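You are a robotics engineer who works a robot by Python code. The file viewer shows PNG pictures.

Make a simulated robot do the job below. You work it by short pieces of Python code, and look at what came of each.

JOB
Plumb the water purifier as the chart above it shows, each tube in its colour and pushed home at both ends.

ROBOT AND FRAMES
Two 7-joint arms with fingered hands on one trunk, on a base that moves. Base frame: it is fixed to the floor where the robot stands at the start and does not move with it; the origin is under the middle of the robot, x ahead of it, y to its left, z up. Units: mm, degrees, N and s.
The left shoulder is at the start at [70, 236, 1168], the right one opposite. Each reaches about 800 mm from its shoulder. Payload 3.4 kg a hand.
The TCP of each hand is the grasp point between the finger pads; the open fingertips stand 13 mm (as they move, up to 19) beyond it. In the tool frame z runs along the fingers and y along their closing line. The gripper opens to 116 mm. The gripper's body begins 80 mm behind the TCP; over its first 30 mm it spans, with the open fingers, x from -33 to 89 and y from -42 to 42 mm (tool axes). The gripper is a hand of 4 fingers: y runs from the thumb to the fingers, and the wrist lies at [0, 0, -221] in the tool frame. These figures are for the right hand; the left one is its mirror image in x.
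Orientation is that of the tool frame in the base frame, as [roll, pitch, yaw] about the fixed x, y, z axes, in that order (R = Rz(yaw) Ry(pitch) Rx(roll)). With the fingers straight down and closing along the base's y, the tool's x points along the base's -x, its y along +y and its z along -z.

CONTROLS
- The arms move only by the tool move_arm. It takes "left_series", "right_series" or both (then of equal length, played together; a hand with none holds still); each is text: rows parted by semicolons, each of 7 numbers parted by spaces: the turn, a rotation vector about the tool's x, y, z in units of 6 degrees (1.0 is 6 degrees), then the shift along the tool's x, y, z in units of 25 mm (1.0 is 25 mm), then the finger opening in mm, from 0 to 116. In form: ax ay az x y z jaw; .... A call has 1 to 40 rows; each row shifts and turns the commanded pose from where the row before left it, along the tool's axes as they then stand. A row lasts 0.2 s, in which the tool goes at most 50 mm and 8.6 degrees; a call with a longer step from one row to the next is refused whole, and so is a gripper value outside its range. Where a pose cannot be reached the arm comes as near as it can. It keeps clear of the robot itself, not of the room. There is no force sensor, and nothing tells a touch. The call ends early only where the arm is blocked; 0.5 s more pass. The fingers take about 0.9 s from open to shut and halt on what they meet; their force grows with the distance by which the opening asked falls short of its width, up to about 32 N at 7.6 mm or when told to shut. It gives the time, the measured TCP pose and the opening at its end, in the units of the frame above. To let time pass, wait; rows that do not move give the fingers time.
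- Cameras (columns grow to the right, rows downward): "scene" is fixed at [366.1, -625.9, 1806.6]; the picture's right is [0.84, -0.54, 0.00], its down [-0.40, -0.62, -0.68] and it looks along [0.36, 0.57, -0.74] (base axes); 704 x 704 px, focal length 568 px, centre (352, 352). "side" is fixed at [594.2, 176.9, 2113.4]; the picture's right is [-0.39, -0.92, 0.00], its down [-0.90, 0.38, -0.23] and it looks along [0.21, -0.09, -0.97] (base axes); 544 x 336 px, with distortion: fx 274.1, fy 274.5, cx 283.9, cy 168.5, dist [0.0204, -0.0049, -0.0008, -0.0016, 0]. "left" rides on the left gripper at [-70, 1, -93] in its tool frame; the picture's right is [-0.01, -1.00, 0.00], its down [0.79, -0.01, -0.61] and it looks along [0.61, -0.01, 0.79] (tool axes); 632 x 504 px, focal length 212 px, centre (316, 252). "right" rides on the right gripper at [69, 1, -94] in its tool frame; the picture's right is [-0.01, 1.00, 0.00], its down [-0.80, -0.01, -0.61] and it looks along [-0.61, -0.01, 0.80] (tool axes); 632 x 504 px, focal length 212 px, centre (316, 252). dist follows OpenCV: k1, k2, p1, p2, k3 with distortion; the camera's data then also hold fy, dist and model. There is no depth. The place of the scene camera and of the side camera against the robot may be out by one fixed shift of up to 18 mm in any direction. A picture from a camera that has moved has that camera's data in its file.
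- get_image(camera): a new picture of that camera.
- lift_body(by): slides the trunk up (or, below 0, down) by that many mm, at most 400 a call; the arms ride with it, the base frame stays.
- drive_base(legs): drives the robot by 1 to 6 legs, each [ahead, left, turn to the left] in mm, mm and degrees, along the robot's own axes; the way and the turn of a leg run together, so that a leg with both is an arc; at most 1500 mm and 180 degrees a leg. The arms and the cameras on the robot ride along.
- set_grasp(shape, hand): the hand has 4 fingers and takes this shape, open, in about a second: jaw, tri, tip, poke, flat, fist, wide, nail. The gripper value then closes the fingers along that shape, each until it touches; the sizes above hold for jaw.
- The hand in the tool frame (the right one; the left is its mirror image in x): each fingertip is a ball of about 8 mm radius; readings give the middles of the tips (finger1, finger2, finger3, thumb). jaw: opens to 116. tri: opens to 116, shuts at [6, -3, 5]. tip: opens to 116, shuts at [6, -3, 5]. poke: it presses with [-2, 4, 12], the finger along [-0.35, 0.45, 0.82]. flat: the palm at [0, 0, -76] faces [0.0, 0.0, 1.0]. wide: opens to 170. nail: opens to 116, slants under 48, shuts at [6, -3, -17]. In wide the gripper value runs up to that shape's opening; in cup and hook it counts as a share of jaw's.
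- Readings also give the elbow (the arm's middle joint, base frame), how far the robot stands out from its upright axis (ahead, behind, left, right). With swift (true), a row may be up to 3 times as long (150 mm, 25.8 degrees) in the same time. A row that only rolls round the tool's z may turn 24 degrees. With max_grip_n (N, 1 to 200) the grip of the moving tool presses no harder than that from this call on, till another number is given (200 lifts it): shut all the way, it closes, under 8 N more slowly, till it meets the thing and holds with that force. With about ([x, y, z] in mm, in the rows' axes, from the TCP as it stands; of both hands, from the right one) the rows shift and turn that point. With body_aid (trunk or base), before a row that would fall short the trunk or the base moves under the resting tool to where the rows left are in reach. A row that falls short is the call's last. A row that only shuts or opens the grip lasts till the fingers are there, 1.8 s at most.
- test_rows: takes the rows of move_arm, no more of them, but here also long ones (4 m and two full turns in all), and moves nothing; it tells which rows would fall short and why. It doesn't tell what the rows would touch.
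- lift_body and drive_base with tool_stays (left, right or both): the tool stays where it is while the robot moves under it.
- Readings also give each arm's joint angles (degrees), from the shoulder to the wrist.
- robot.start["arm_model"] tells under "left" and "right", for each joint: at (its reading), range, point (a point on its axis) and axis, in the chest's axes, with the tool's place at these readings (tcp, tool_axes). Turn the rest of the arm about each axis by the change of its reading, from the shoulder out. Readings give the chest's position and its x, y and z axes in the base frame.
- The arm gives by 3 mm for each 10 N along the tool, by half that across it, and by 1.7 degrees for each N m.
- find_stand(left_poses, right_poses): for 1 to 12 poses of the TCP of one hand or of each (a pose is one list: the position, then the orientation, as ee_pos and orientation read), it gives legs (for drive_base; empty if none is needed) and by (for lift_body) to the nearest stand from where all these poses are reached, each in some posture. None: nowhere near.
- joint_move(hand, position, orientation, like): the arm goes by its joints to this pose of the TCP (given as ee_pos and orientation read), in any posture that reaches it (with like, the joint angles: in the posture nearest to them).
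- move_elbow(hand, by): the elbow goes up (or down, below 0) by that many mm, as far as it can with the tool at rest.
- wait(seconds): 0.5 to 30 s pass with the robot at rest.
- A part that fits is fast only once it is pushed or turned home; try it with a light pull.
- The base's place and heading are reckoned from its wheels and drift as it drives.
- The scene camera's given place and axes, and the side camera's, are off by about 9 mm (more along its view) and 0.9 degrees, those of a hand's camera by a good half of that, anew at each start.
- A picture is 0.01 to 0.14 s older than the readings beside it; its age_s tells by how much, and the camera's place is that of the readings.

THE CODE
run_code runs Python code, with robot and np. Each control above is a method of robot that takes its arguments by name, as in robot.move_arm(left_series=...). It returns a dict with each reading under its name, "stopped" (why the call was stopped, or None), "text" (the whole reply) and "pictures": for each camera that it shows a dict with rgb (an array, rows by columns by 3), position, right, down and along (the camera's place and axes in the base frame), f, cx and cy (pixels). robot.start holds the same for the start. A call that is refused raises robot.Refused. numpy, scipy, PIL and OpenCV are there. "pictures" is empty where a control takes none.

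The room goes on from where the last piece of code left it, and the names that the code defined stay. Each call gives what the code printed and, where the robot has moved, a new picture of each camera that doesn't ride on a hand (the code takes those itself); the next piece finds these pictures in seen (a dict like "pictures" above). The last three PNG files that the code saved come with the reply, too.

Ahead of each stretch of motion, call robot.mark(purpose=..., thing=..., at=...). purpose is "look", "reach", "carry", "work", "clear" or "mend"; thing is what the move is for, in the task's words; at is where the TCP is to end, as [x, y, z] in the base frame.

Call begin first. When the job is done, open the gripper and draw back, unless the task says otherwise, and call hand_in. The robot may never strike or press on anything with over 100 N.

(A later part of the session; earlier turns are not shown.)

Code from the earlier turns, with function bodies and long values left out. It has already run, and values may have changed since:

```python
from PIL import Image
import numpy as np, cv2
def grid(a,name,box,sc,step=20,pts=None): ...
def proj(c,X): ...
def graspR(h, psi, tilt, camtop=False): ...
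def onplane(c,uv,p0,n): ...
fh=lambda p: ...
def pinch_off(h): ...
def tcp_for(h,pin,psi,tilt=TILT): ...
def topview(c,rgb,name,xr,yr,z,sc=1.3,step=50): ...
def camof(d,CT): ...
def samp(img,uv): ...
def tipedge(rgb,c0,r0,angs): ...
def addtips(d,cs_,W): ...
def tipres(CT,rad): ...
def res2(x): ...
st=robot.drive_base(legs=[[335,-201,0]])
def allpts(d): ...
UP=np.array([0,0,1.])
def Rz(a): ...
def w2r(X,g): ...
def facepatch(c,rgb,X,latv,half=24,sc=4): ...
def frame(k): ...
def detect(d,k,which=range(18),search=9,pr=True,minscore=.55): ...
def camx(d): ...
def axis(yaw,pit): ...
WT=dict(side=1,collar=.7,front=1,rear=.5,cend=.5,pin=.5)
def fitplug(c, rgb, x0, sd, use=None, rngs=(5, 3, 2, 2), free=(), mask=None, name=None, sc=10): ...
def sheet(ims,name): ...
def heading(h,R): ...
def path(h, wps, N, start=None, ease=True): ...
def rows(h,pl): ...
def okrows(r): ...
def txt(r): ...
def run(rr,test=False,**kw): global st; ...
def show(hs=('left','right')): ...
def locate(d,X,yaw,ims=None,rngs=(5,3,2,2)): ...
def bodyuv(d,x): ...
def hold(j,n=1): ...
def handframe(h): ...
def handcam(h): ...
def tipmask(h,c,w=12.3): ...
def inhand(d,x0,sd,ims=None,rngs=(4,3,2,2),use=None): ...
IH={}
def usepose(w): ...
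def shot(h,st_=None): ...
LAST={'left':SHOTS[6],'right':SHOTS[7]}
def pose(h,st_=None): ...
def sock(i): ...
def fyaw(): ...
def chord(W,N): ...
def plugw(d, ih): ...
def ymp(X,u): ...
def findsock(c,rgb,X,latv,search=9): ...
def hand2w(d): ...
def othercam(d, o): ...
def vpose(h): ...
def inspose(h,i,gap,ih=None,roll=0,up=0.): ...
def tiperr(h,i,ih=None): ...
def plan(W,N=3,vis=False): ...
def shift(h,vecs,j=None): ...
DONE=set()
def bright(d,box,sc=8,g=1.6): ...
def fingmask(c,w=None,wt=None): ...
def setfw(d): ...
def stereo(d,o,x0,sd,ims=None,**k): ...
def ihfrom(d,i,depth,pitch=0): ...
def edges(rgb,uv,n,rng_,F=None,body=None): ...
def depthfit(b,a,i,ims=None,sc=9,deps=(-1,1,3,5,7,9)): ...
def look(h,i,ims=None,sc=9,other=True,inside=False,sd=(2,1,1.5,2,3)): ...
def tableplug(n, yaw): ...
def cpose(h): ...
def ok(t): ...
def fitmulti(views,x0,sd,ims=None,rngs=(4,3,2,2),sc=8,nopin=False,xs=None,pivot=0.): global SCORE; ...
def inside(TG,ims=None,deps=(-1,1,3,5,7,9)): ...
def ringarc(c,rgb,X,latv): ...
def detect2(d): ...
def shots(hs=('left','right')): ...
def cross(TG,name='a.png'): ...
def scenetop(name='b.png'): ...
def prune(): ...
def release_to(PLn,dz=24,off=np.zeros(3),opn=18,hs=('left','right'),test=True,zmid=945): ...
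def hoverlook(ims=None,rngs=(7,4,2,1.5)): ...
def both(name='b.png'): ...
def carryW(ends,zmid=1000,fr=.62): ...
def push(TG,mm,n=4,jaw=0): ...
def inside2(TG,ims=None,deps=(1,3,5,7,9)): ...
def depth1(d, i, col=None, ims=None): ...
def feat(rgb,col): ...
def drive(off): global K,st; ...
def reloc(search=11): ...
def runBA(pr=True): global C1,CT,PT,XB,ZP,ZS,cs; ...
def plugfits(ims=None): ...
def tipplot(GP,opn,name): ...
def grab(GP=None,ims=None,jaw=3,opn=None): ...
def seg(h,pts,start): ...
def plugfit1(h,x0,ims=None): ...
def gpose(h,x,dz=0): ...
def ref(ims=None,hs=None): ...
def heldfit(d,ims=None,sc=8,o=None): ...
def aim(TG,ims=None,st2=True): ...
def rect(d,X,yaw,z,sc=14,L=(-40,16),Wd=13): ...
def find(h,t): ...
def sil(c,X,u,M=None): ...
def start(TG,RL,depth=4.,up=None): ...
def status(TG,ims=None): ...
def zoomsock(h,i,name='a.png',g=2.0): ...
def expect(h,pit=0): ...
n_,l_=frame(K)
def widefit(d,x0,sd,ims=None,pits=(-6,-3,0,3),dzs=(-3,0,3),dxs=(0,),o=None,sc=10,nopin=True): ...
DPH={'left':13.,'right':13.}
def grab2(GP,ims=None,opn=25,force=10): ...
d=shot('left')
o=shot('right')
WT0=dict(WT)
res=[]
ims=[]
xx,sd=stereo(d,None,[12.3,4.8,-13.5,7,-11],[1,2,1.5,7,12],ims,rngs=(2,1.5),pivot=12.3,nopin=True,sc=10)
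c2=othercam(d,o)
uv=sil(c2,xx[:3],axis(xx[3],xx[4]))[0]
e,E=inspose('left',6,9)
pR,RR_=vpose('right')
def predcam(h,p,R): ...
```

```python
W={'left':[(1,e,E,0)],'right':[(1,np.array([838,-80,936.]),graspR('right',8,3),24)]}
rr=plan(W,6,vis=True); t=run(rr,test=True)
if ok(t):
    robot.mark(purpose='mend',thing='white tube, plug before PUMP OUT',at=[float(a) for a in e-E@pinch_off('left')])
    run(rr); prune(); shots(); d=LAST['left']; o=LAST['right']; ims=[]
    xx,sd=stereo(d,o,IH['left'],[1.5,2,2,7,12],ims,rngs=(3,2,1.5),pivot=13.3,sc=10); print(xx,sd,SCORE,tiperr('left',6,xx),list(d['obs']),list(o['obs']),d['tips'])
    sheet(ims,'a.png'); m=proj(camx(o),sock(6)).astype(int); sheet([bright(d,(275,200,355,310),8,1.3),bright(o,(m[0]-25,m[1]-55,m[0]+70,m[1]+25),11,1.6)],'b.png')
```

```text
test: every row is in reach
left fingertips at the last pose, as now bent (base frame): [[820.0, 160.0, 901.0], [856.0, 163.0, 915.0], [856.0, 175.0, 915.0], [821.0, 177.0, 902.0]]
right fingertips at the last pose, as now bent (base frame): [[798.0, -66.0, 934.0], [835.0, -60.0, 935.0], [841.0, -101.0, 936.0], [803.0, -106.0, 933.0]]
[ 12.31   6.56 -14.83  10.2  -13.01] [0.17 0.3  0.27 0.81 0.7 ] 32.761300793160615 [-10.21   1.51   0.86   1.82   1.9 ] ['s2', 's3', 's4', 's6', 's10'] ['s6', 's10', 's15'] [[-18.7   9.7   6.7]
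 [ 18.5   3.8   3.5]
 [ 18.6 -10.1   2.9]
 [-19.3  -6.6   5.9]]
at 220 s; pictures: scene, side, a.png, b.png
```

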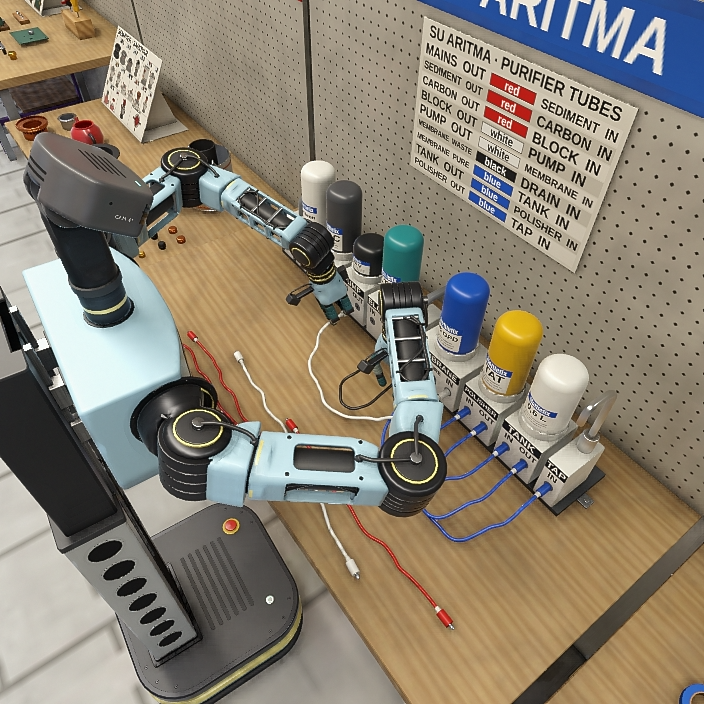

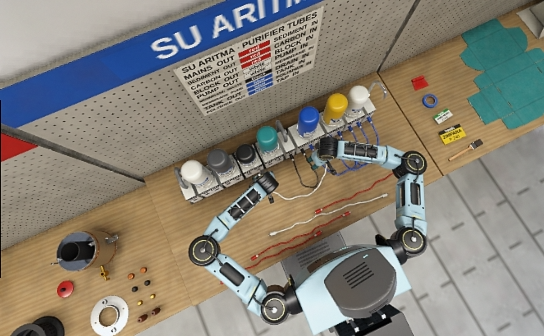

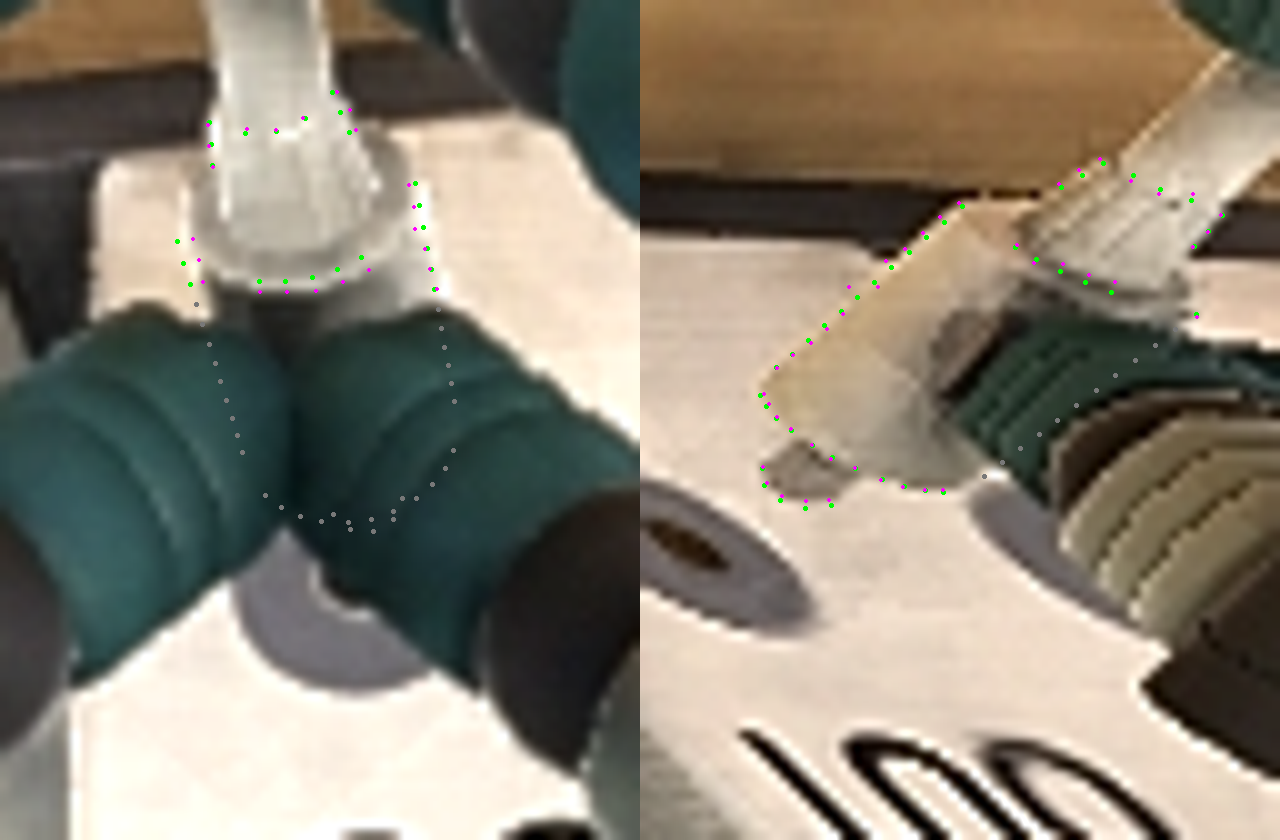

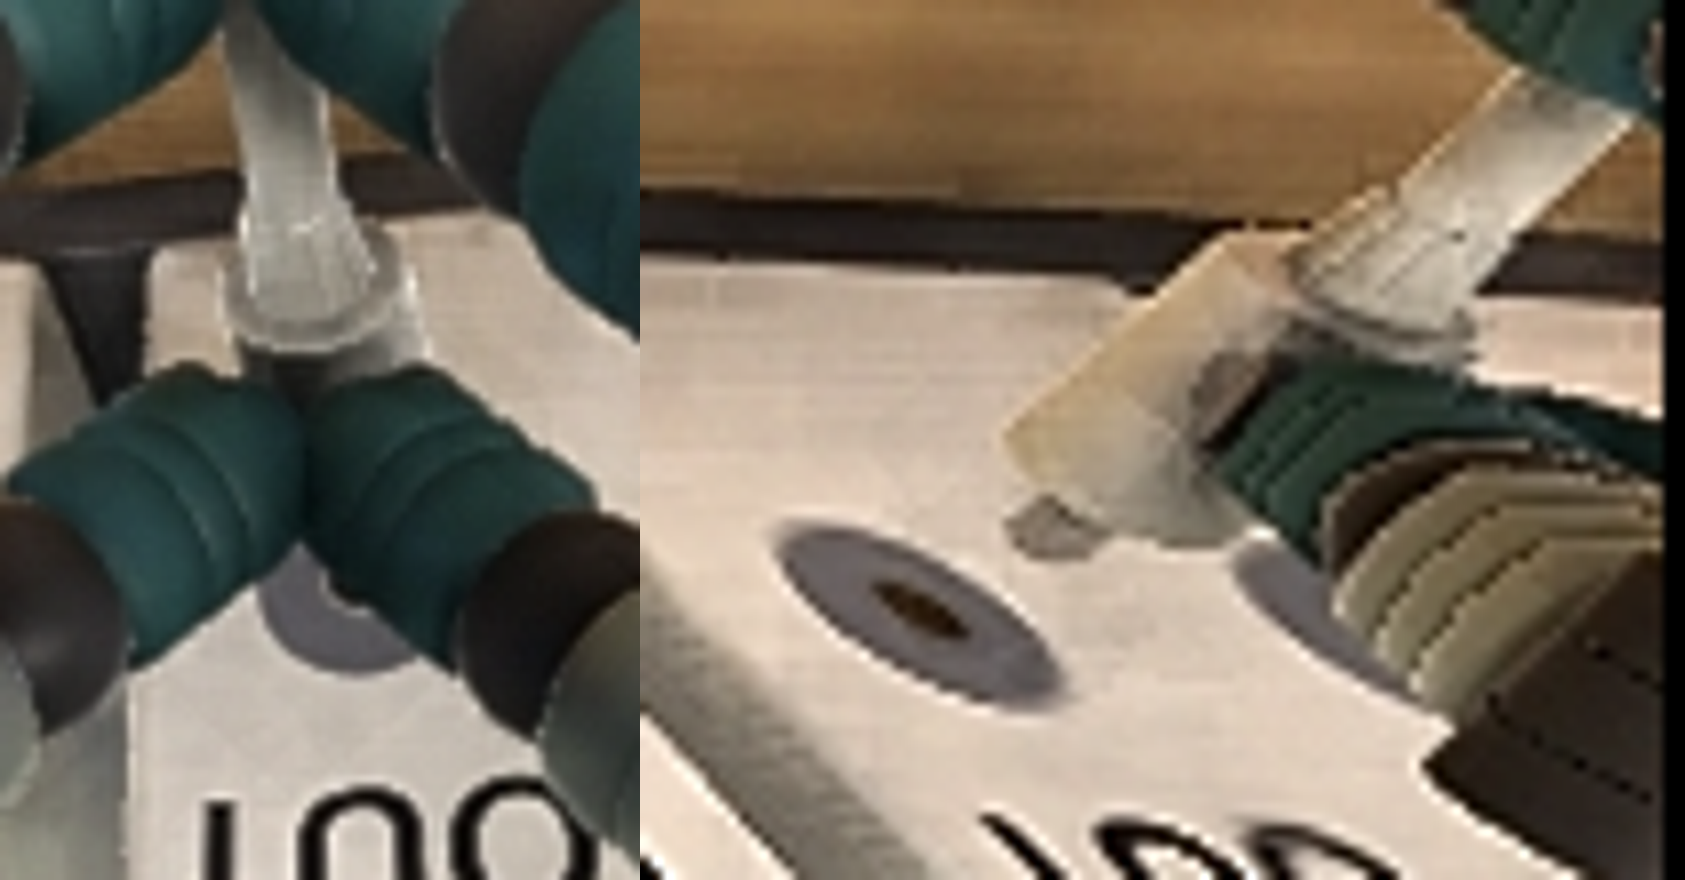

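```python
IH['left']=xx; e,E=inspose('left',6,2.5)
robot.mark(purpose='work',thing='white tube, plug into PUMP OUT',at=[float(a) for a in e-E@pinch_off('left')])
rr=plan({'left':[(1,e,E,0)]},4,vis=True); run(rr)
shots(); d=LAST['left']; o=LAST['right']; ims=[]
xx,sd=stereo(d,o,IH['left'],[1.5,2,2,7,12],ims,rngs=(2,2,1.5),pivot=13.3,sc=10); print(xx,sd,SCORE,tiperr('left',6,xx),list(d['obs']),list(o['obs']),d['tips'])
def ringres(d,i):
    c=camx(d); return None if f's{i}' not in d['obs'] else d['obs'][f's{i}']-proj(c,sock(i))
print(ringres(d,6),ringres(o,6))
sheet(ims,'a.png'); m=proj(camx(o),sock(6)).astype(int); sheet([bright(d,(275,200,355,310),8,1.3),bright(o,(m[0]-25,m[1]-55,m[0]+70,m[1]+25),11,1.6)],'b.png')
```

```text
[ 12.76   7.07 -14.95  11.16 -13.49] [0.19 0.32 0.26 0.86 0.76] 33.35431516678004 [-2.29  0.55  0.31  1.14 -0.55] ['s3', 's4', 's7', 's10'] ['s6', 's10', 's15'] [[-18.7   9.7   6.7]
 [ 19.    2.8   1.8]
 [ 19.5  -7.9   2. ]
 [-19.3  -6.6   5.9]]
None [ 0.06 -0.04]
at 221 s; pictures: scene, side, a.png, b.png
```

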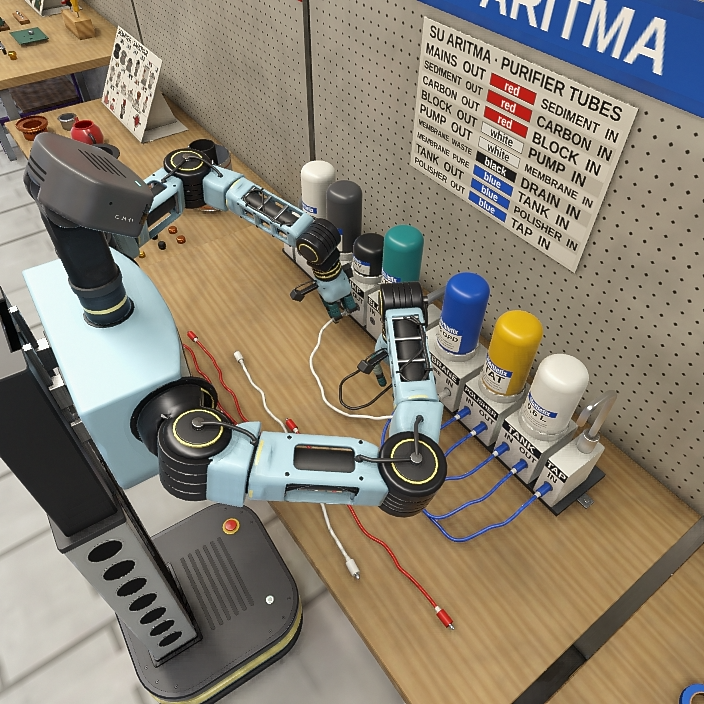

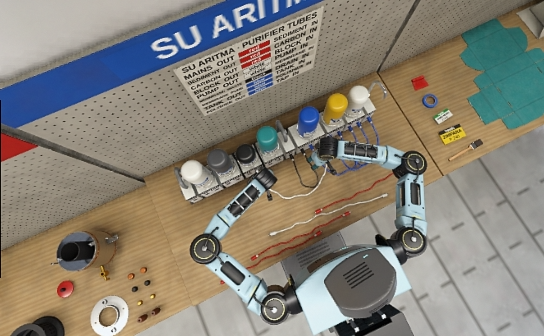

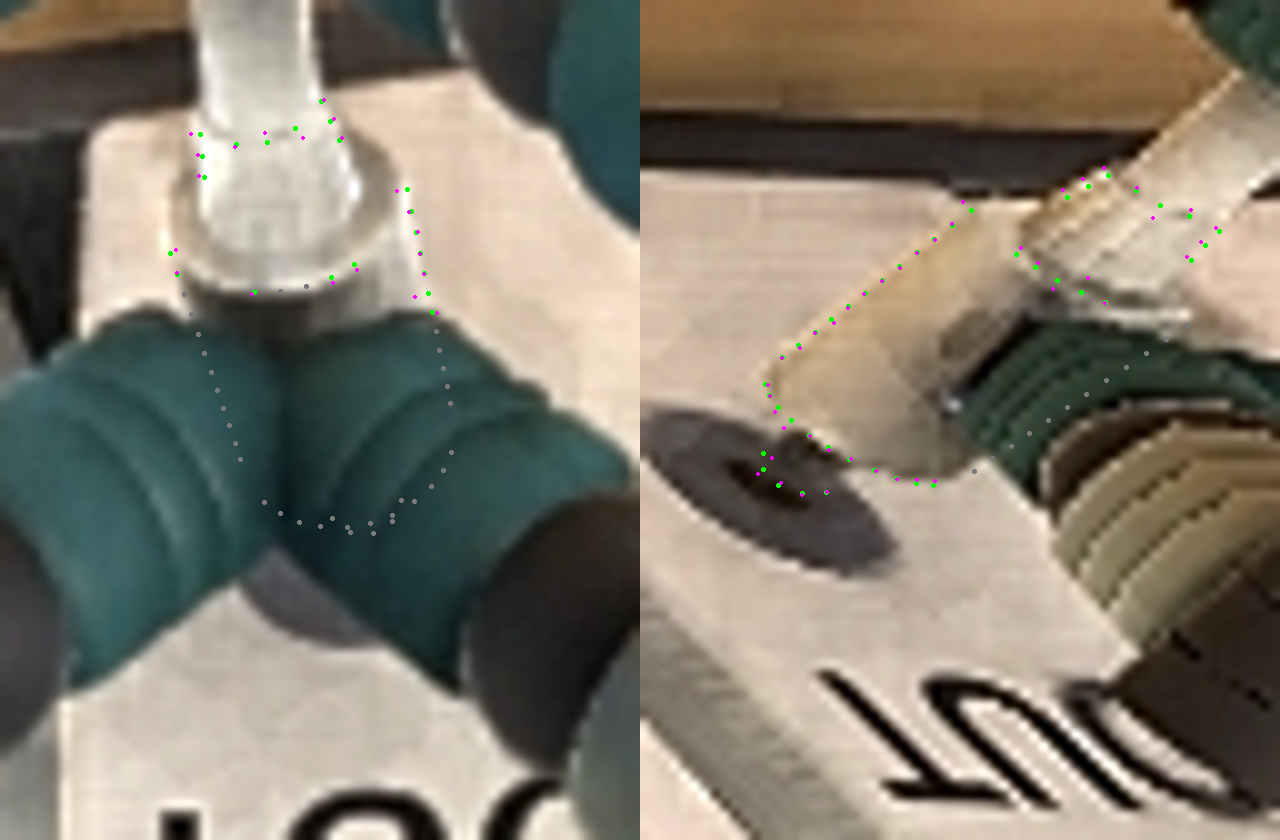

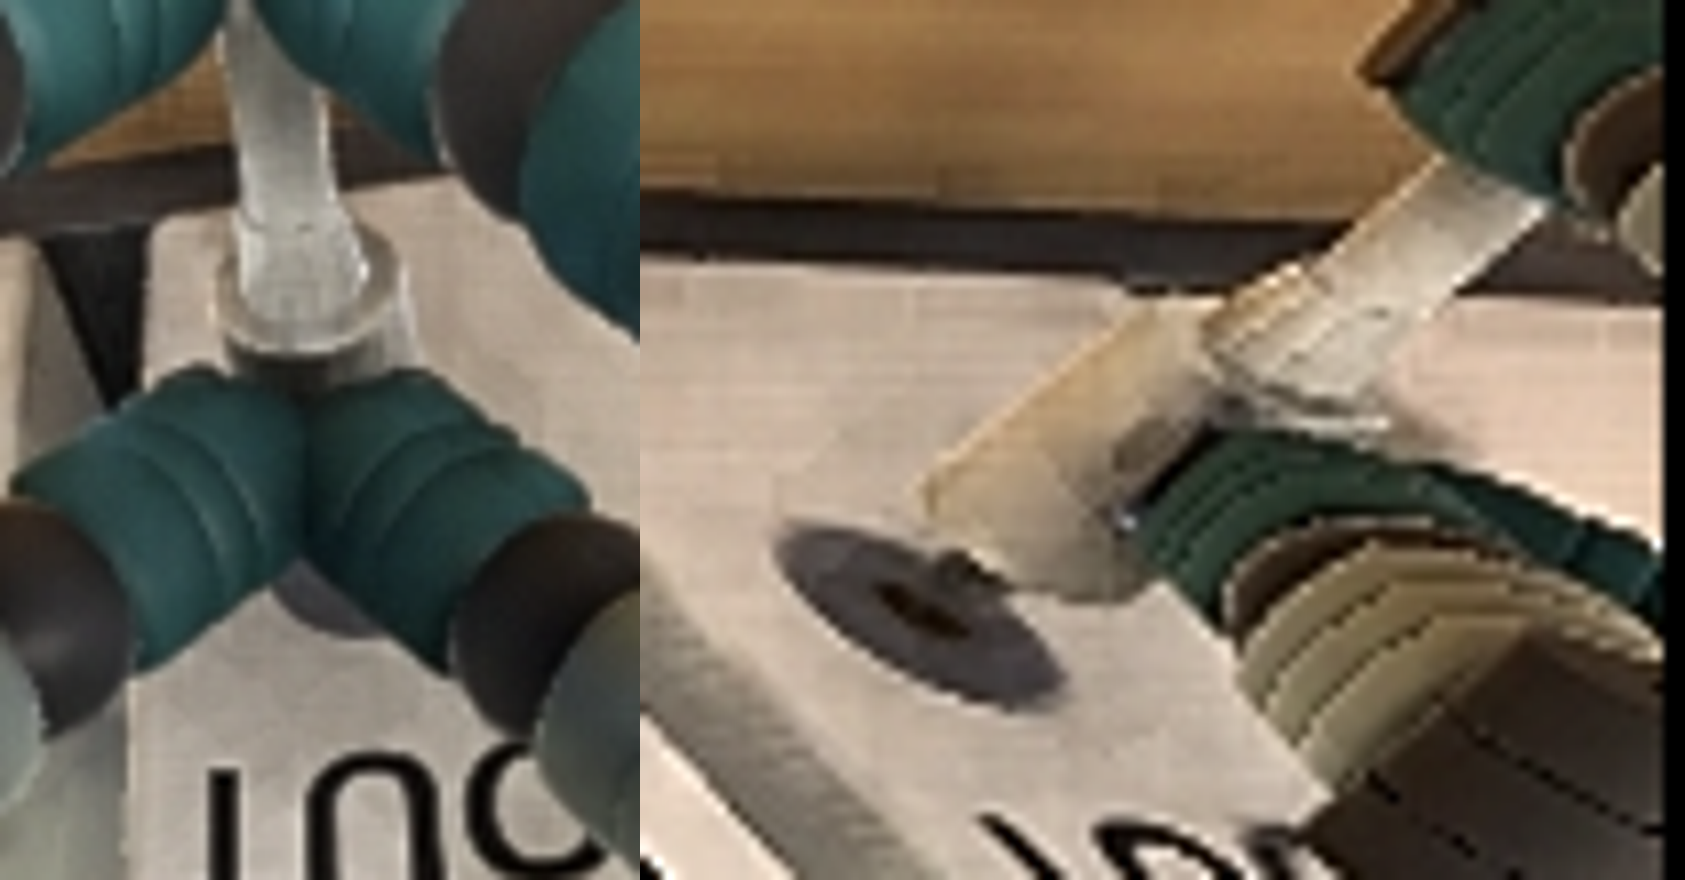

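```python
IH['left']=xx
robot.mark(purpose='work',thing='white tube, plug into PUMP OUT',at=[float(a) for a in np.array(st['left_ee_pos'])+n_*7])
run({'left':shift('left',[-l_*.55-UP*.3+n_*.6,n_*1.8,n_*2.4,n_*2.6,n_*0],0)})
def look2(h,i,sdv=(1.5,2,2,7,12),ims=None):
    shots(); d=LAST[h]; o=LAST['left' if h=='right' else 'right']; d['loaded']=o['loaded']=True; ims=[]
    xx,sd=stereo(d,o,IH[h],sdv,ims,rngs=(3,2,1.5),pivot=DPH[h],sc=9,nopin=True); print(xx,sd,'%.0f'%SCORE,'tip',tiperr(h,i,xx),list(d['obs']),list(o['obs']),d['tips'][:,1],d['tips'][:,2],st['chest axes'][0][2],'p2f %.1f'%((sock(i)-hand2w(d)[0])@n_))
    sheet(ims,'a.png'); m=proj(camx(o),sock(i)).astype(int); box=(m[0]-25,m[1]-55,m[0]+70,m[1]+25) if h=='left' else (m[0]-70,m[1]-55,m[0]+25,m[1]+25)
    sheet([bright(d,(275,200,355,310),8,1.3),bright(o,box,11,1.6)],'b.png'); return xx
xx=look2('left',6)
```

```text
[ 11.56   8.38 -15.48  13.81 -14.67] [0.2  0.24 0.24 0.75 0.69] 40 tip [ 2.33  1.33 -0.34  3.67 -1.89] ['s3', 's4', 's7', 's10'] ['s6', 's10', 's14', 's15'] [ 9.7  4.7 -9.1 -6.6] [6.7 2.4 3.2 5.9] -0.0022 p2f 22.6
at 222 s; pictures: scene, side, a.png, b.png
```

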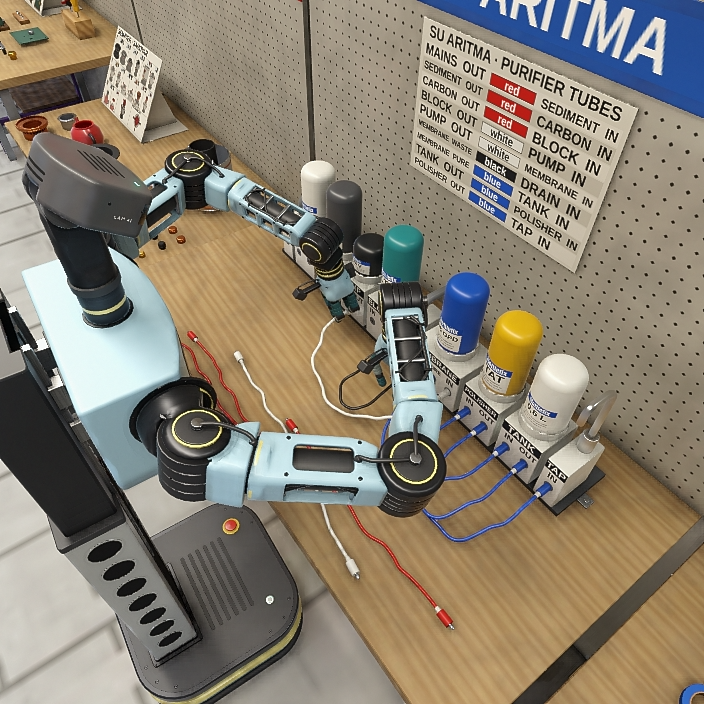

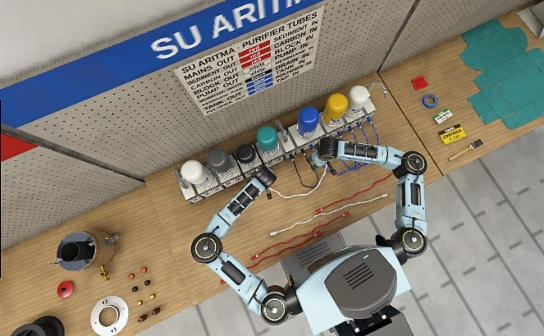

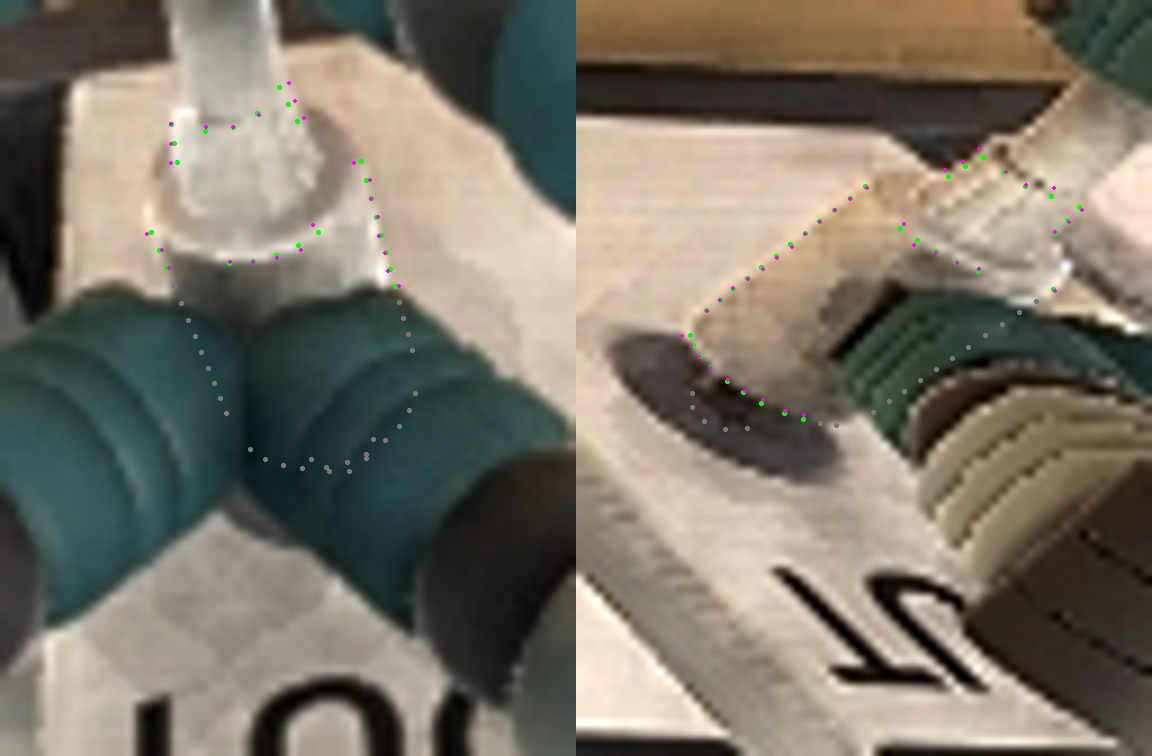

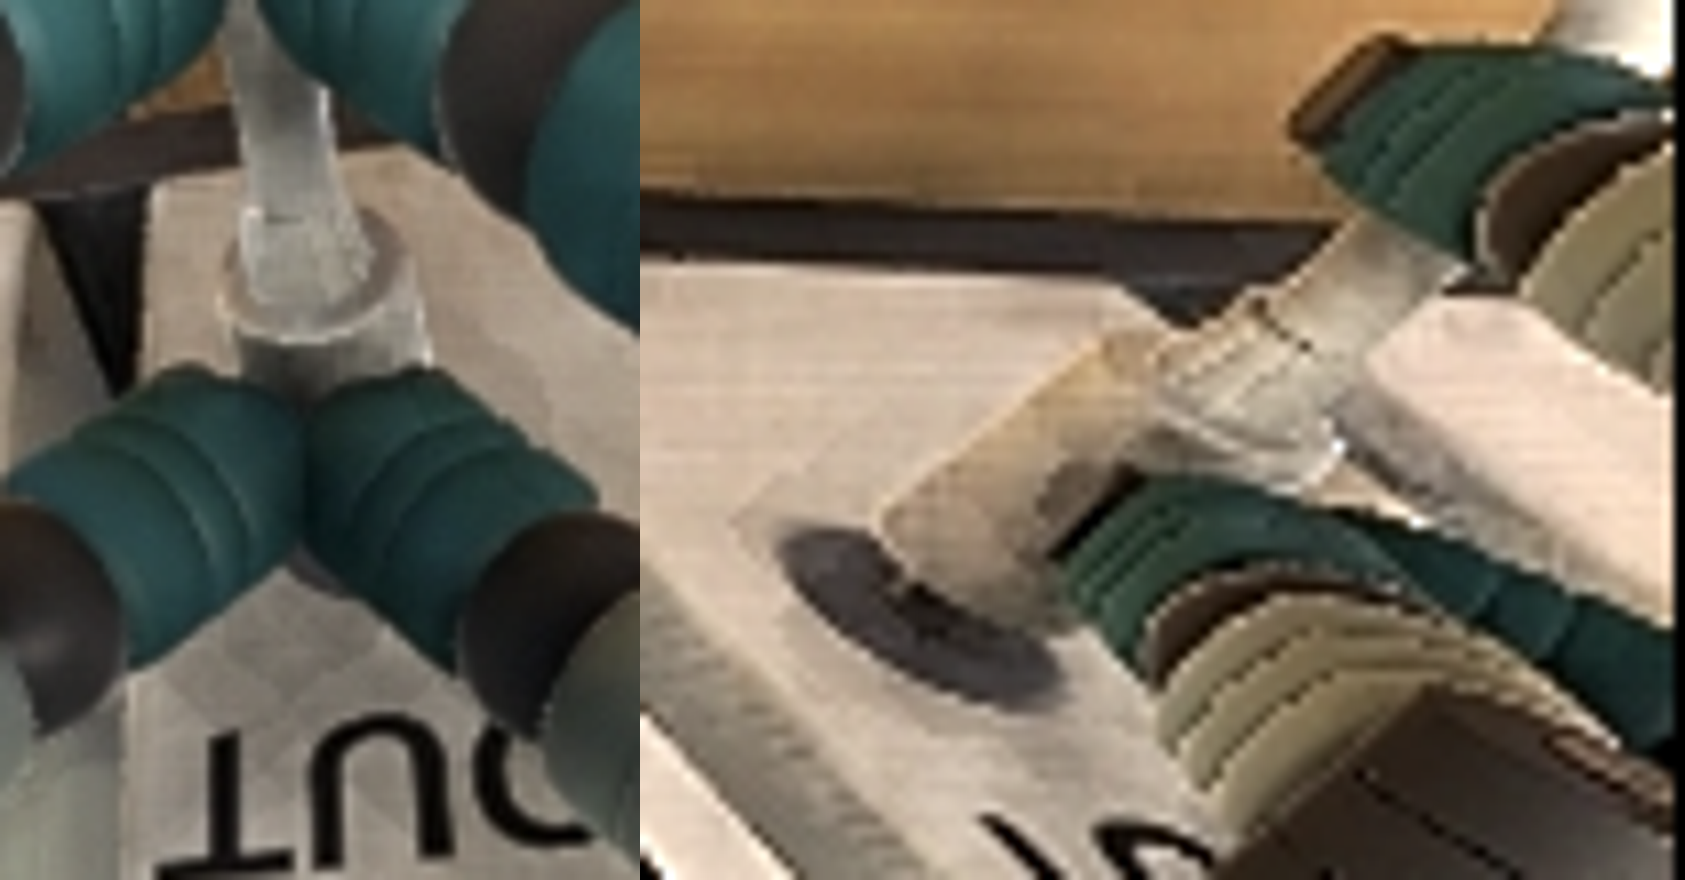

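```python
IH['left']=xx; d=LAST['left']; p,Rw=hand2w(d); c=handcam('left')
# tube between the rear tips in the picture
Xt=onplane(c,np.array([304.3,193.]),np.array([-38,0,0.]),np.array([1.,0,0])); print(Xt)
for nm,X in (('rear pinch',np.array([-38,Xt[1],-1.3])),('collar end',xx[:3]-32.3*axis(xx[3],xx[4])),('rear face',xx[:3]-24.3*axis(xx[3],xx[4]))):
    v=p+Rw@X-sock(6); print(nm,v@n_,v@l_,v[2])
```

```text
[-38.    -2.14  -4.77]
rear pinch -59.16204258281676 -0.9820051863649255 2.5706808771568603
collar end -38.8600411831572 -1.3096403249400443 1.0207891878759483
rear face -30.880769759825235 -0.7984954557801258 0.7562925422843136
at 222 s; pictures: none, as the robot has not moved
```

```python
robot.mark(purpose='work',thing='white tube, plug into PUMP OUT',at=[float(a) for a in np.array(st['left_ee_pos'])+n_*4])
run({'left':shift('left',[l_*1.2-UP*.9+n_*.8,l_*.6-UP*.3+n_*1.7,n_*2,n_*0],0)})
xx=look2('left',6)
```

```text
[ 10.67   6.   -13.13  11.14 -11.68] [0.2  0.29 0.31 0.79 0.82] 34 tip [ 3.81  1.15 -0.04  1.09  0.95] ['s3', 's4', 's7', 's9', 's10'] ['s6', 's10', 's14', 's15'] [11.2  3.2 -9.1 -5.4] [6.2 3.2 3.2 6.7] -0.0013 p2f 19.3
at 224 s; pictures: scene, side, a.png, b.png
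```

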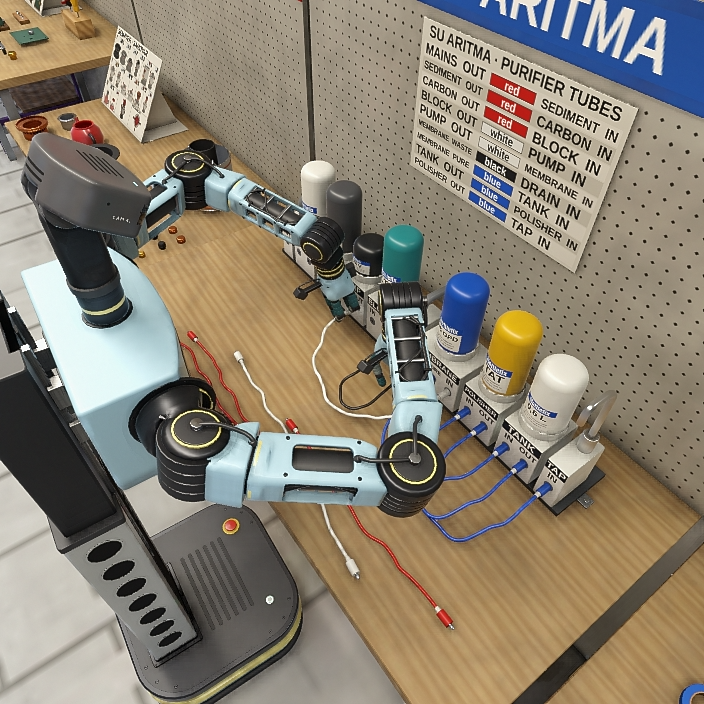

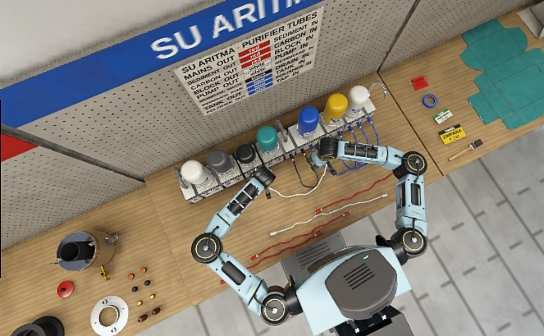

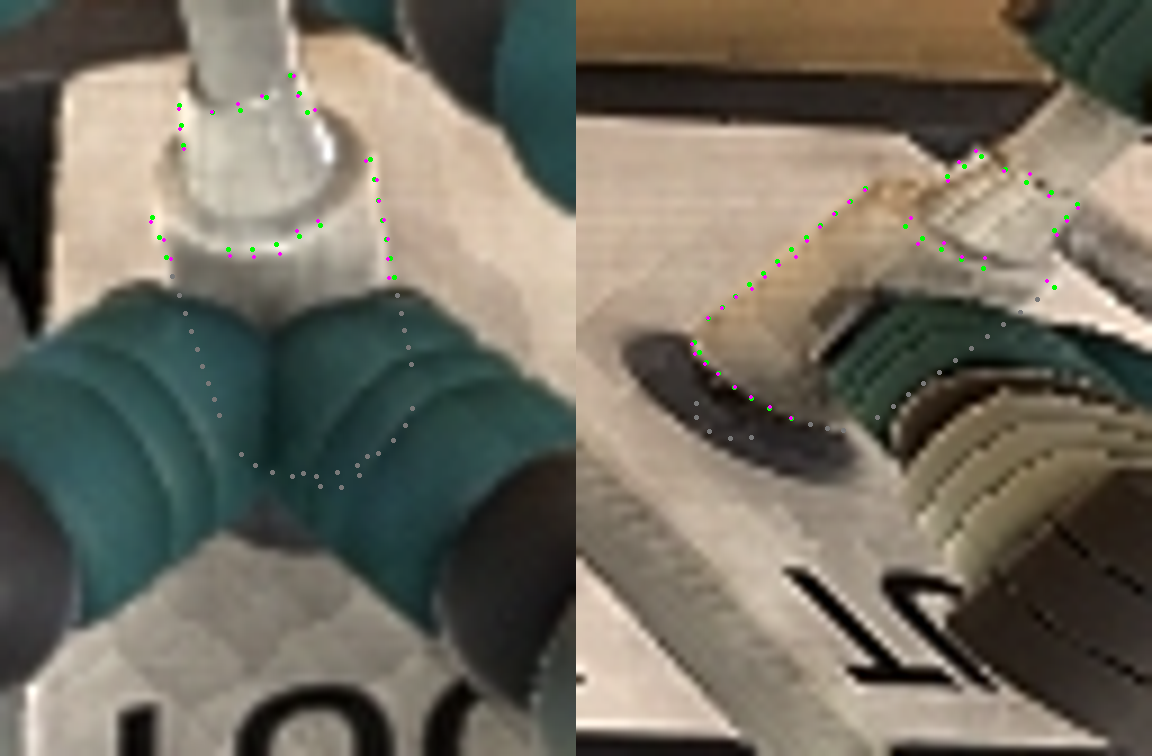

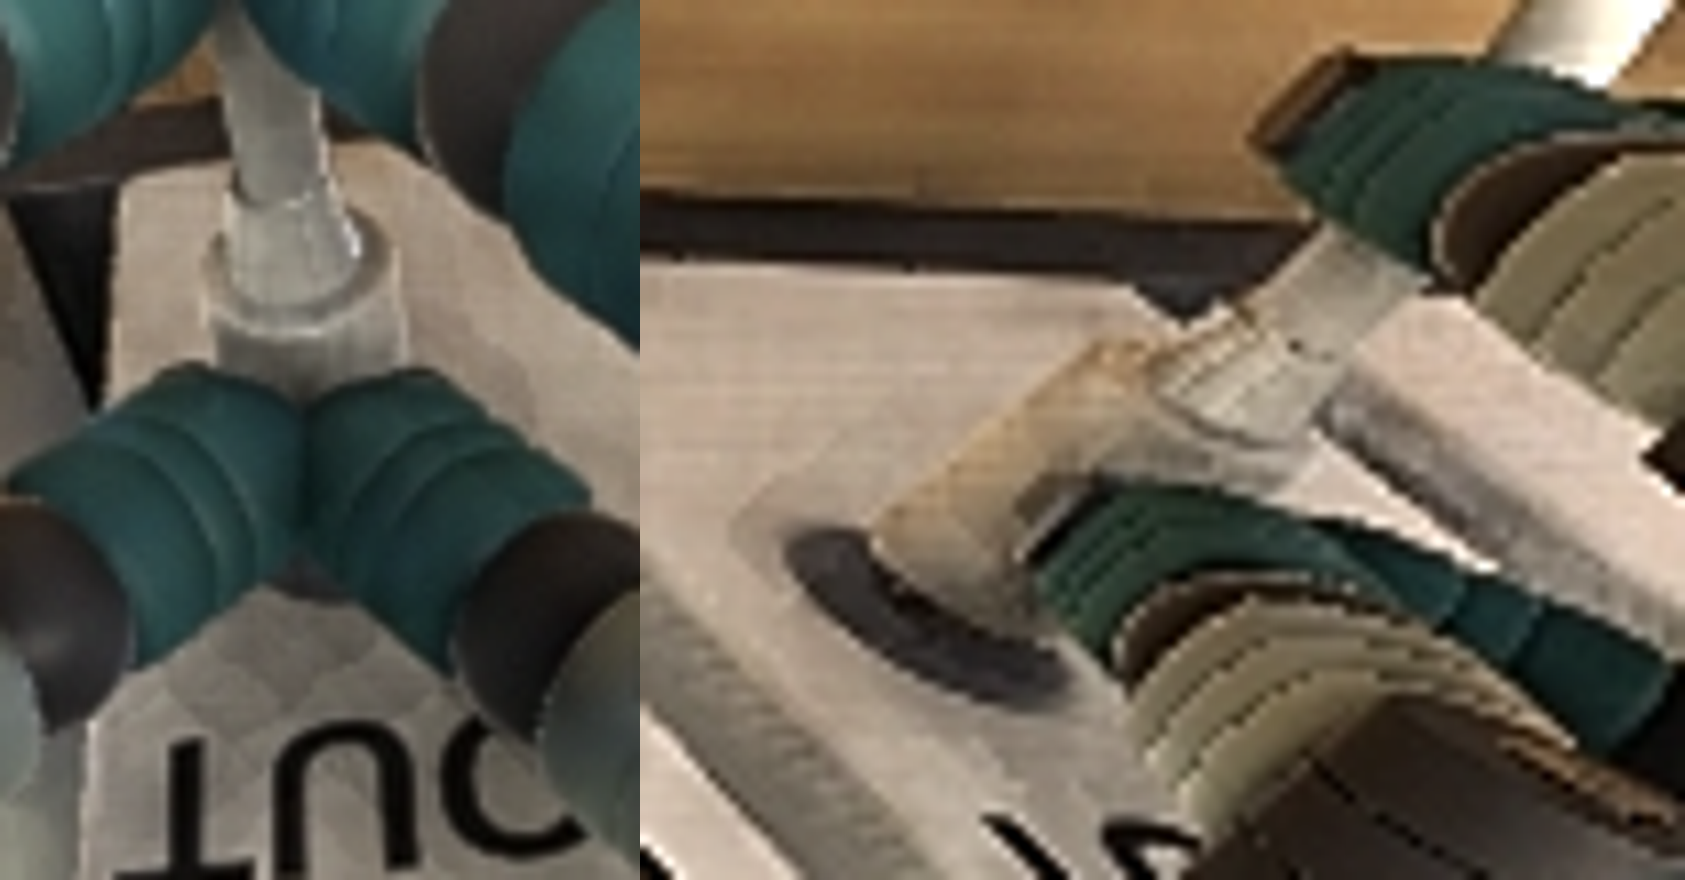

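```python
IH['left']=xx
robot.mark(purpose='work',thing='white tube, plug into PUMP OUT',at=[float(a) for a in np.array(st['left_ee_pos'])+n_*6])
run({'left':shift('left',[n_*2.1+UP*.1]*4+[n_*0],0)})
xx=look2('left',6)
```

```text
[ 10.2    4.82 -14.1    9.74 -11.06] [0.24 0.35 0.31 0.9  0.87] 32 tip [10.58 -0.21 -0.35 -0.32  1.43] ['s3', 's4', 's7', 's9', 's10'] ['s6', 's10', 's14'] [10.8  4.7 -9.1 -5.1] [7.3 1.7 3.2 5.9] -0.0008 p2f 12.1
at 225 s; pictures: scene, side, a.png, b.png
```

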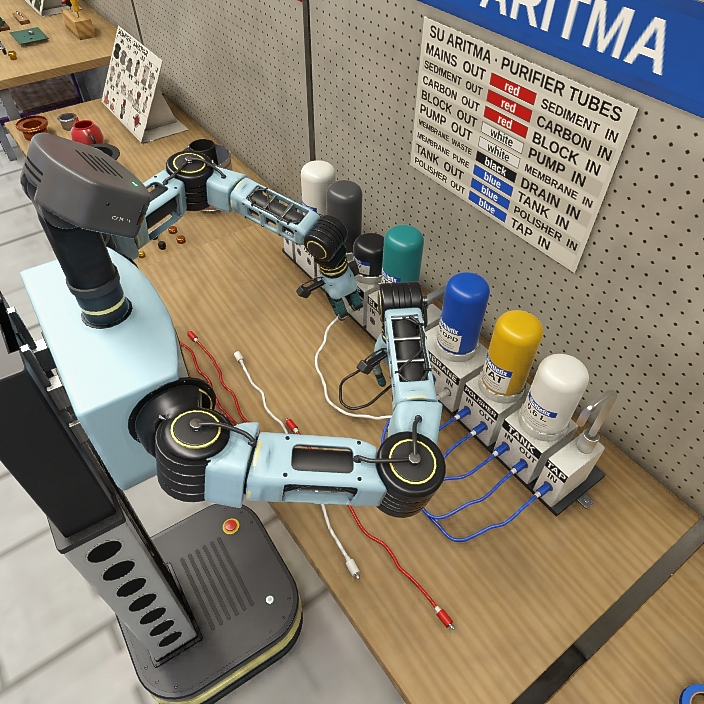

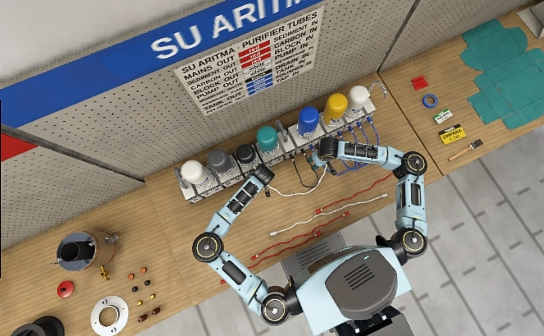

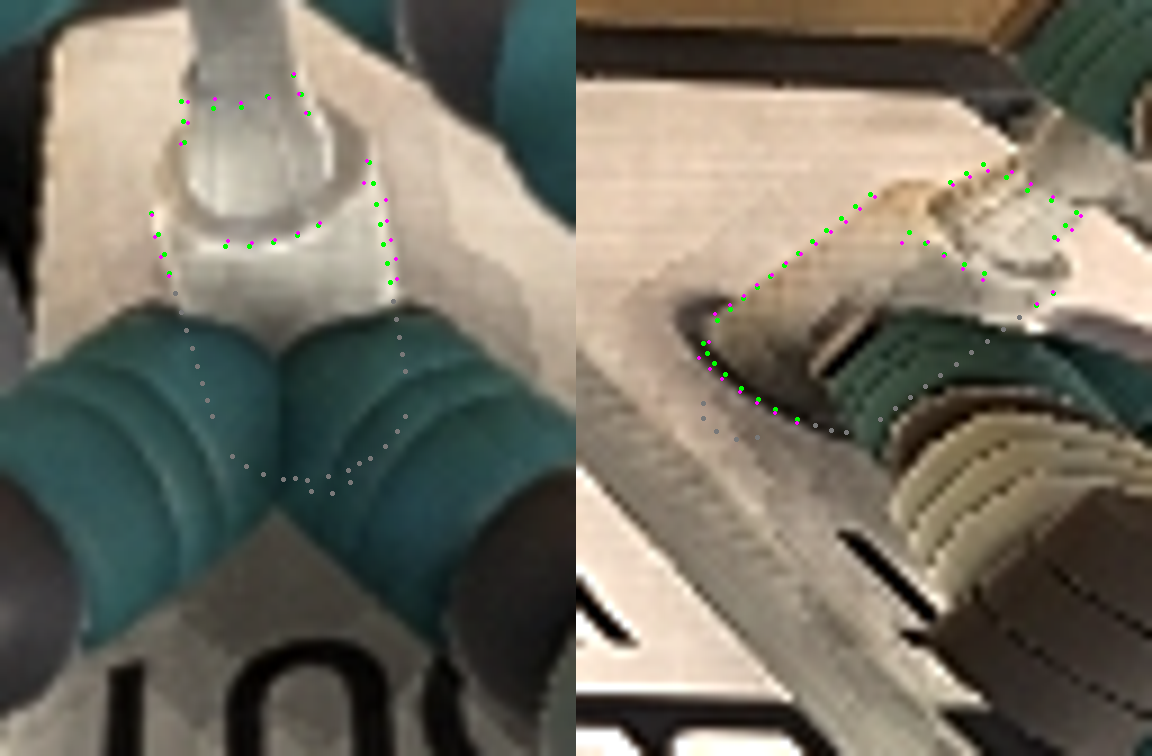

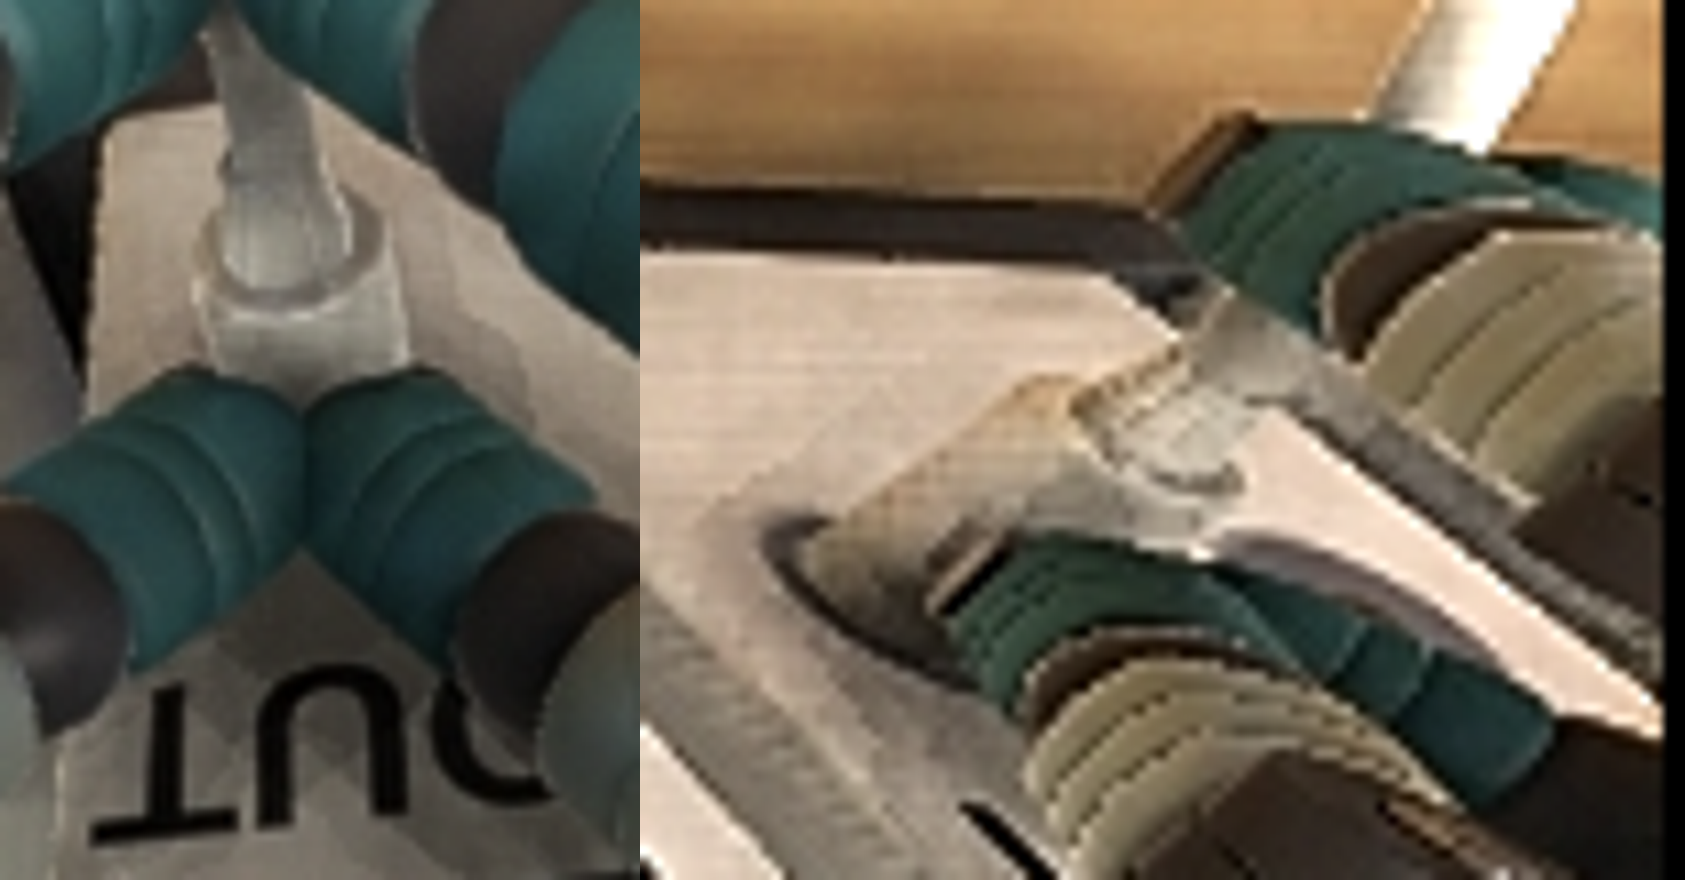

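```python
IH['left']=xx
robot.mark(purpose='work',thing='white tube, light pull at PUMP OUT',at=[float(a) for a in np.array(st['left_ee_pos'])-n_*3])
push({'left':6},-7.5,n=3,jaw=0); IH['left'][0]+=1.5
xx=look2('left',6); DONE.add(6); sc_=scenetop('c.png')
```

```text
[ 13.67   4.52 -13.74   6.15 -10.01] [0.19 0.42 0.32 1.05 0.78] 34 tip [10.53 -1.58  1.23 -3.8   2.97] ['s3', 's4', 's7', 's9', 's10'] ['s6', 's10', 's11', 's14', 's15'] [10.8  4.4 -9.1 -5.1] [7.3 3.7 3.2 5.9] -0.0029 p2f 15.4
at 227 s; pictures: scene, side, a.png, b.png, c.png
```

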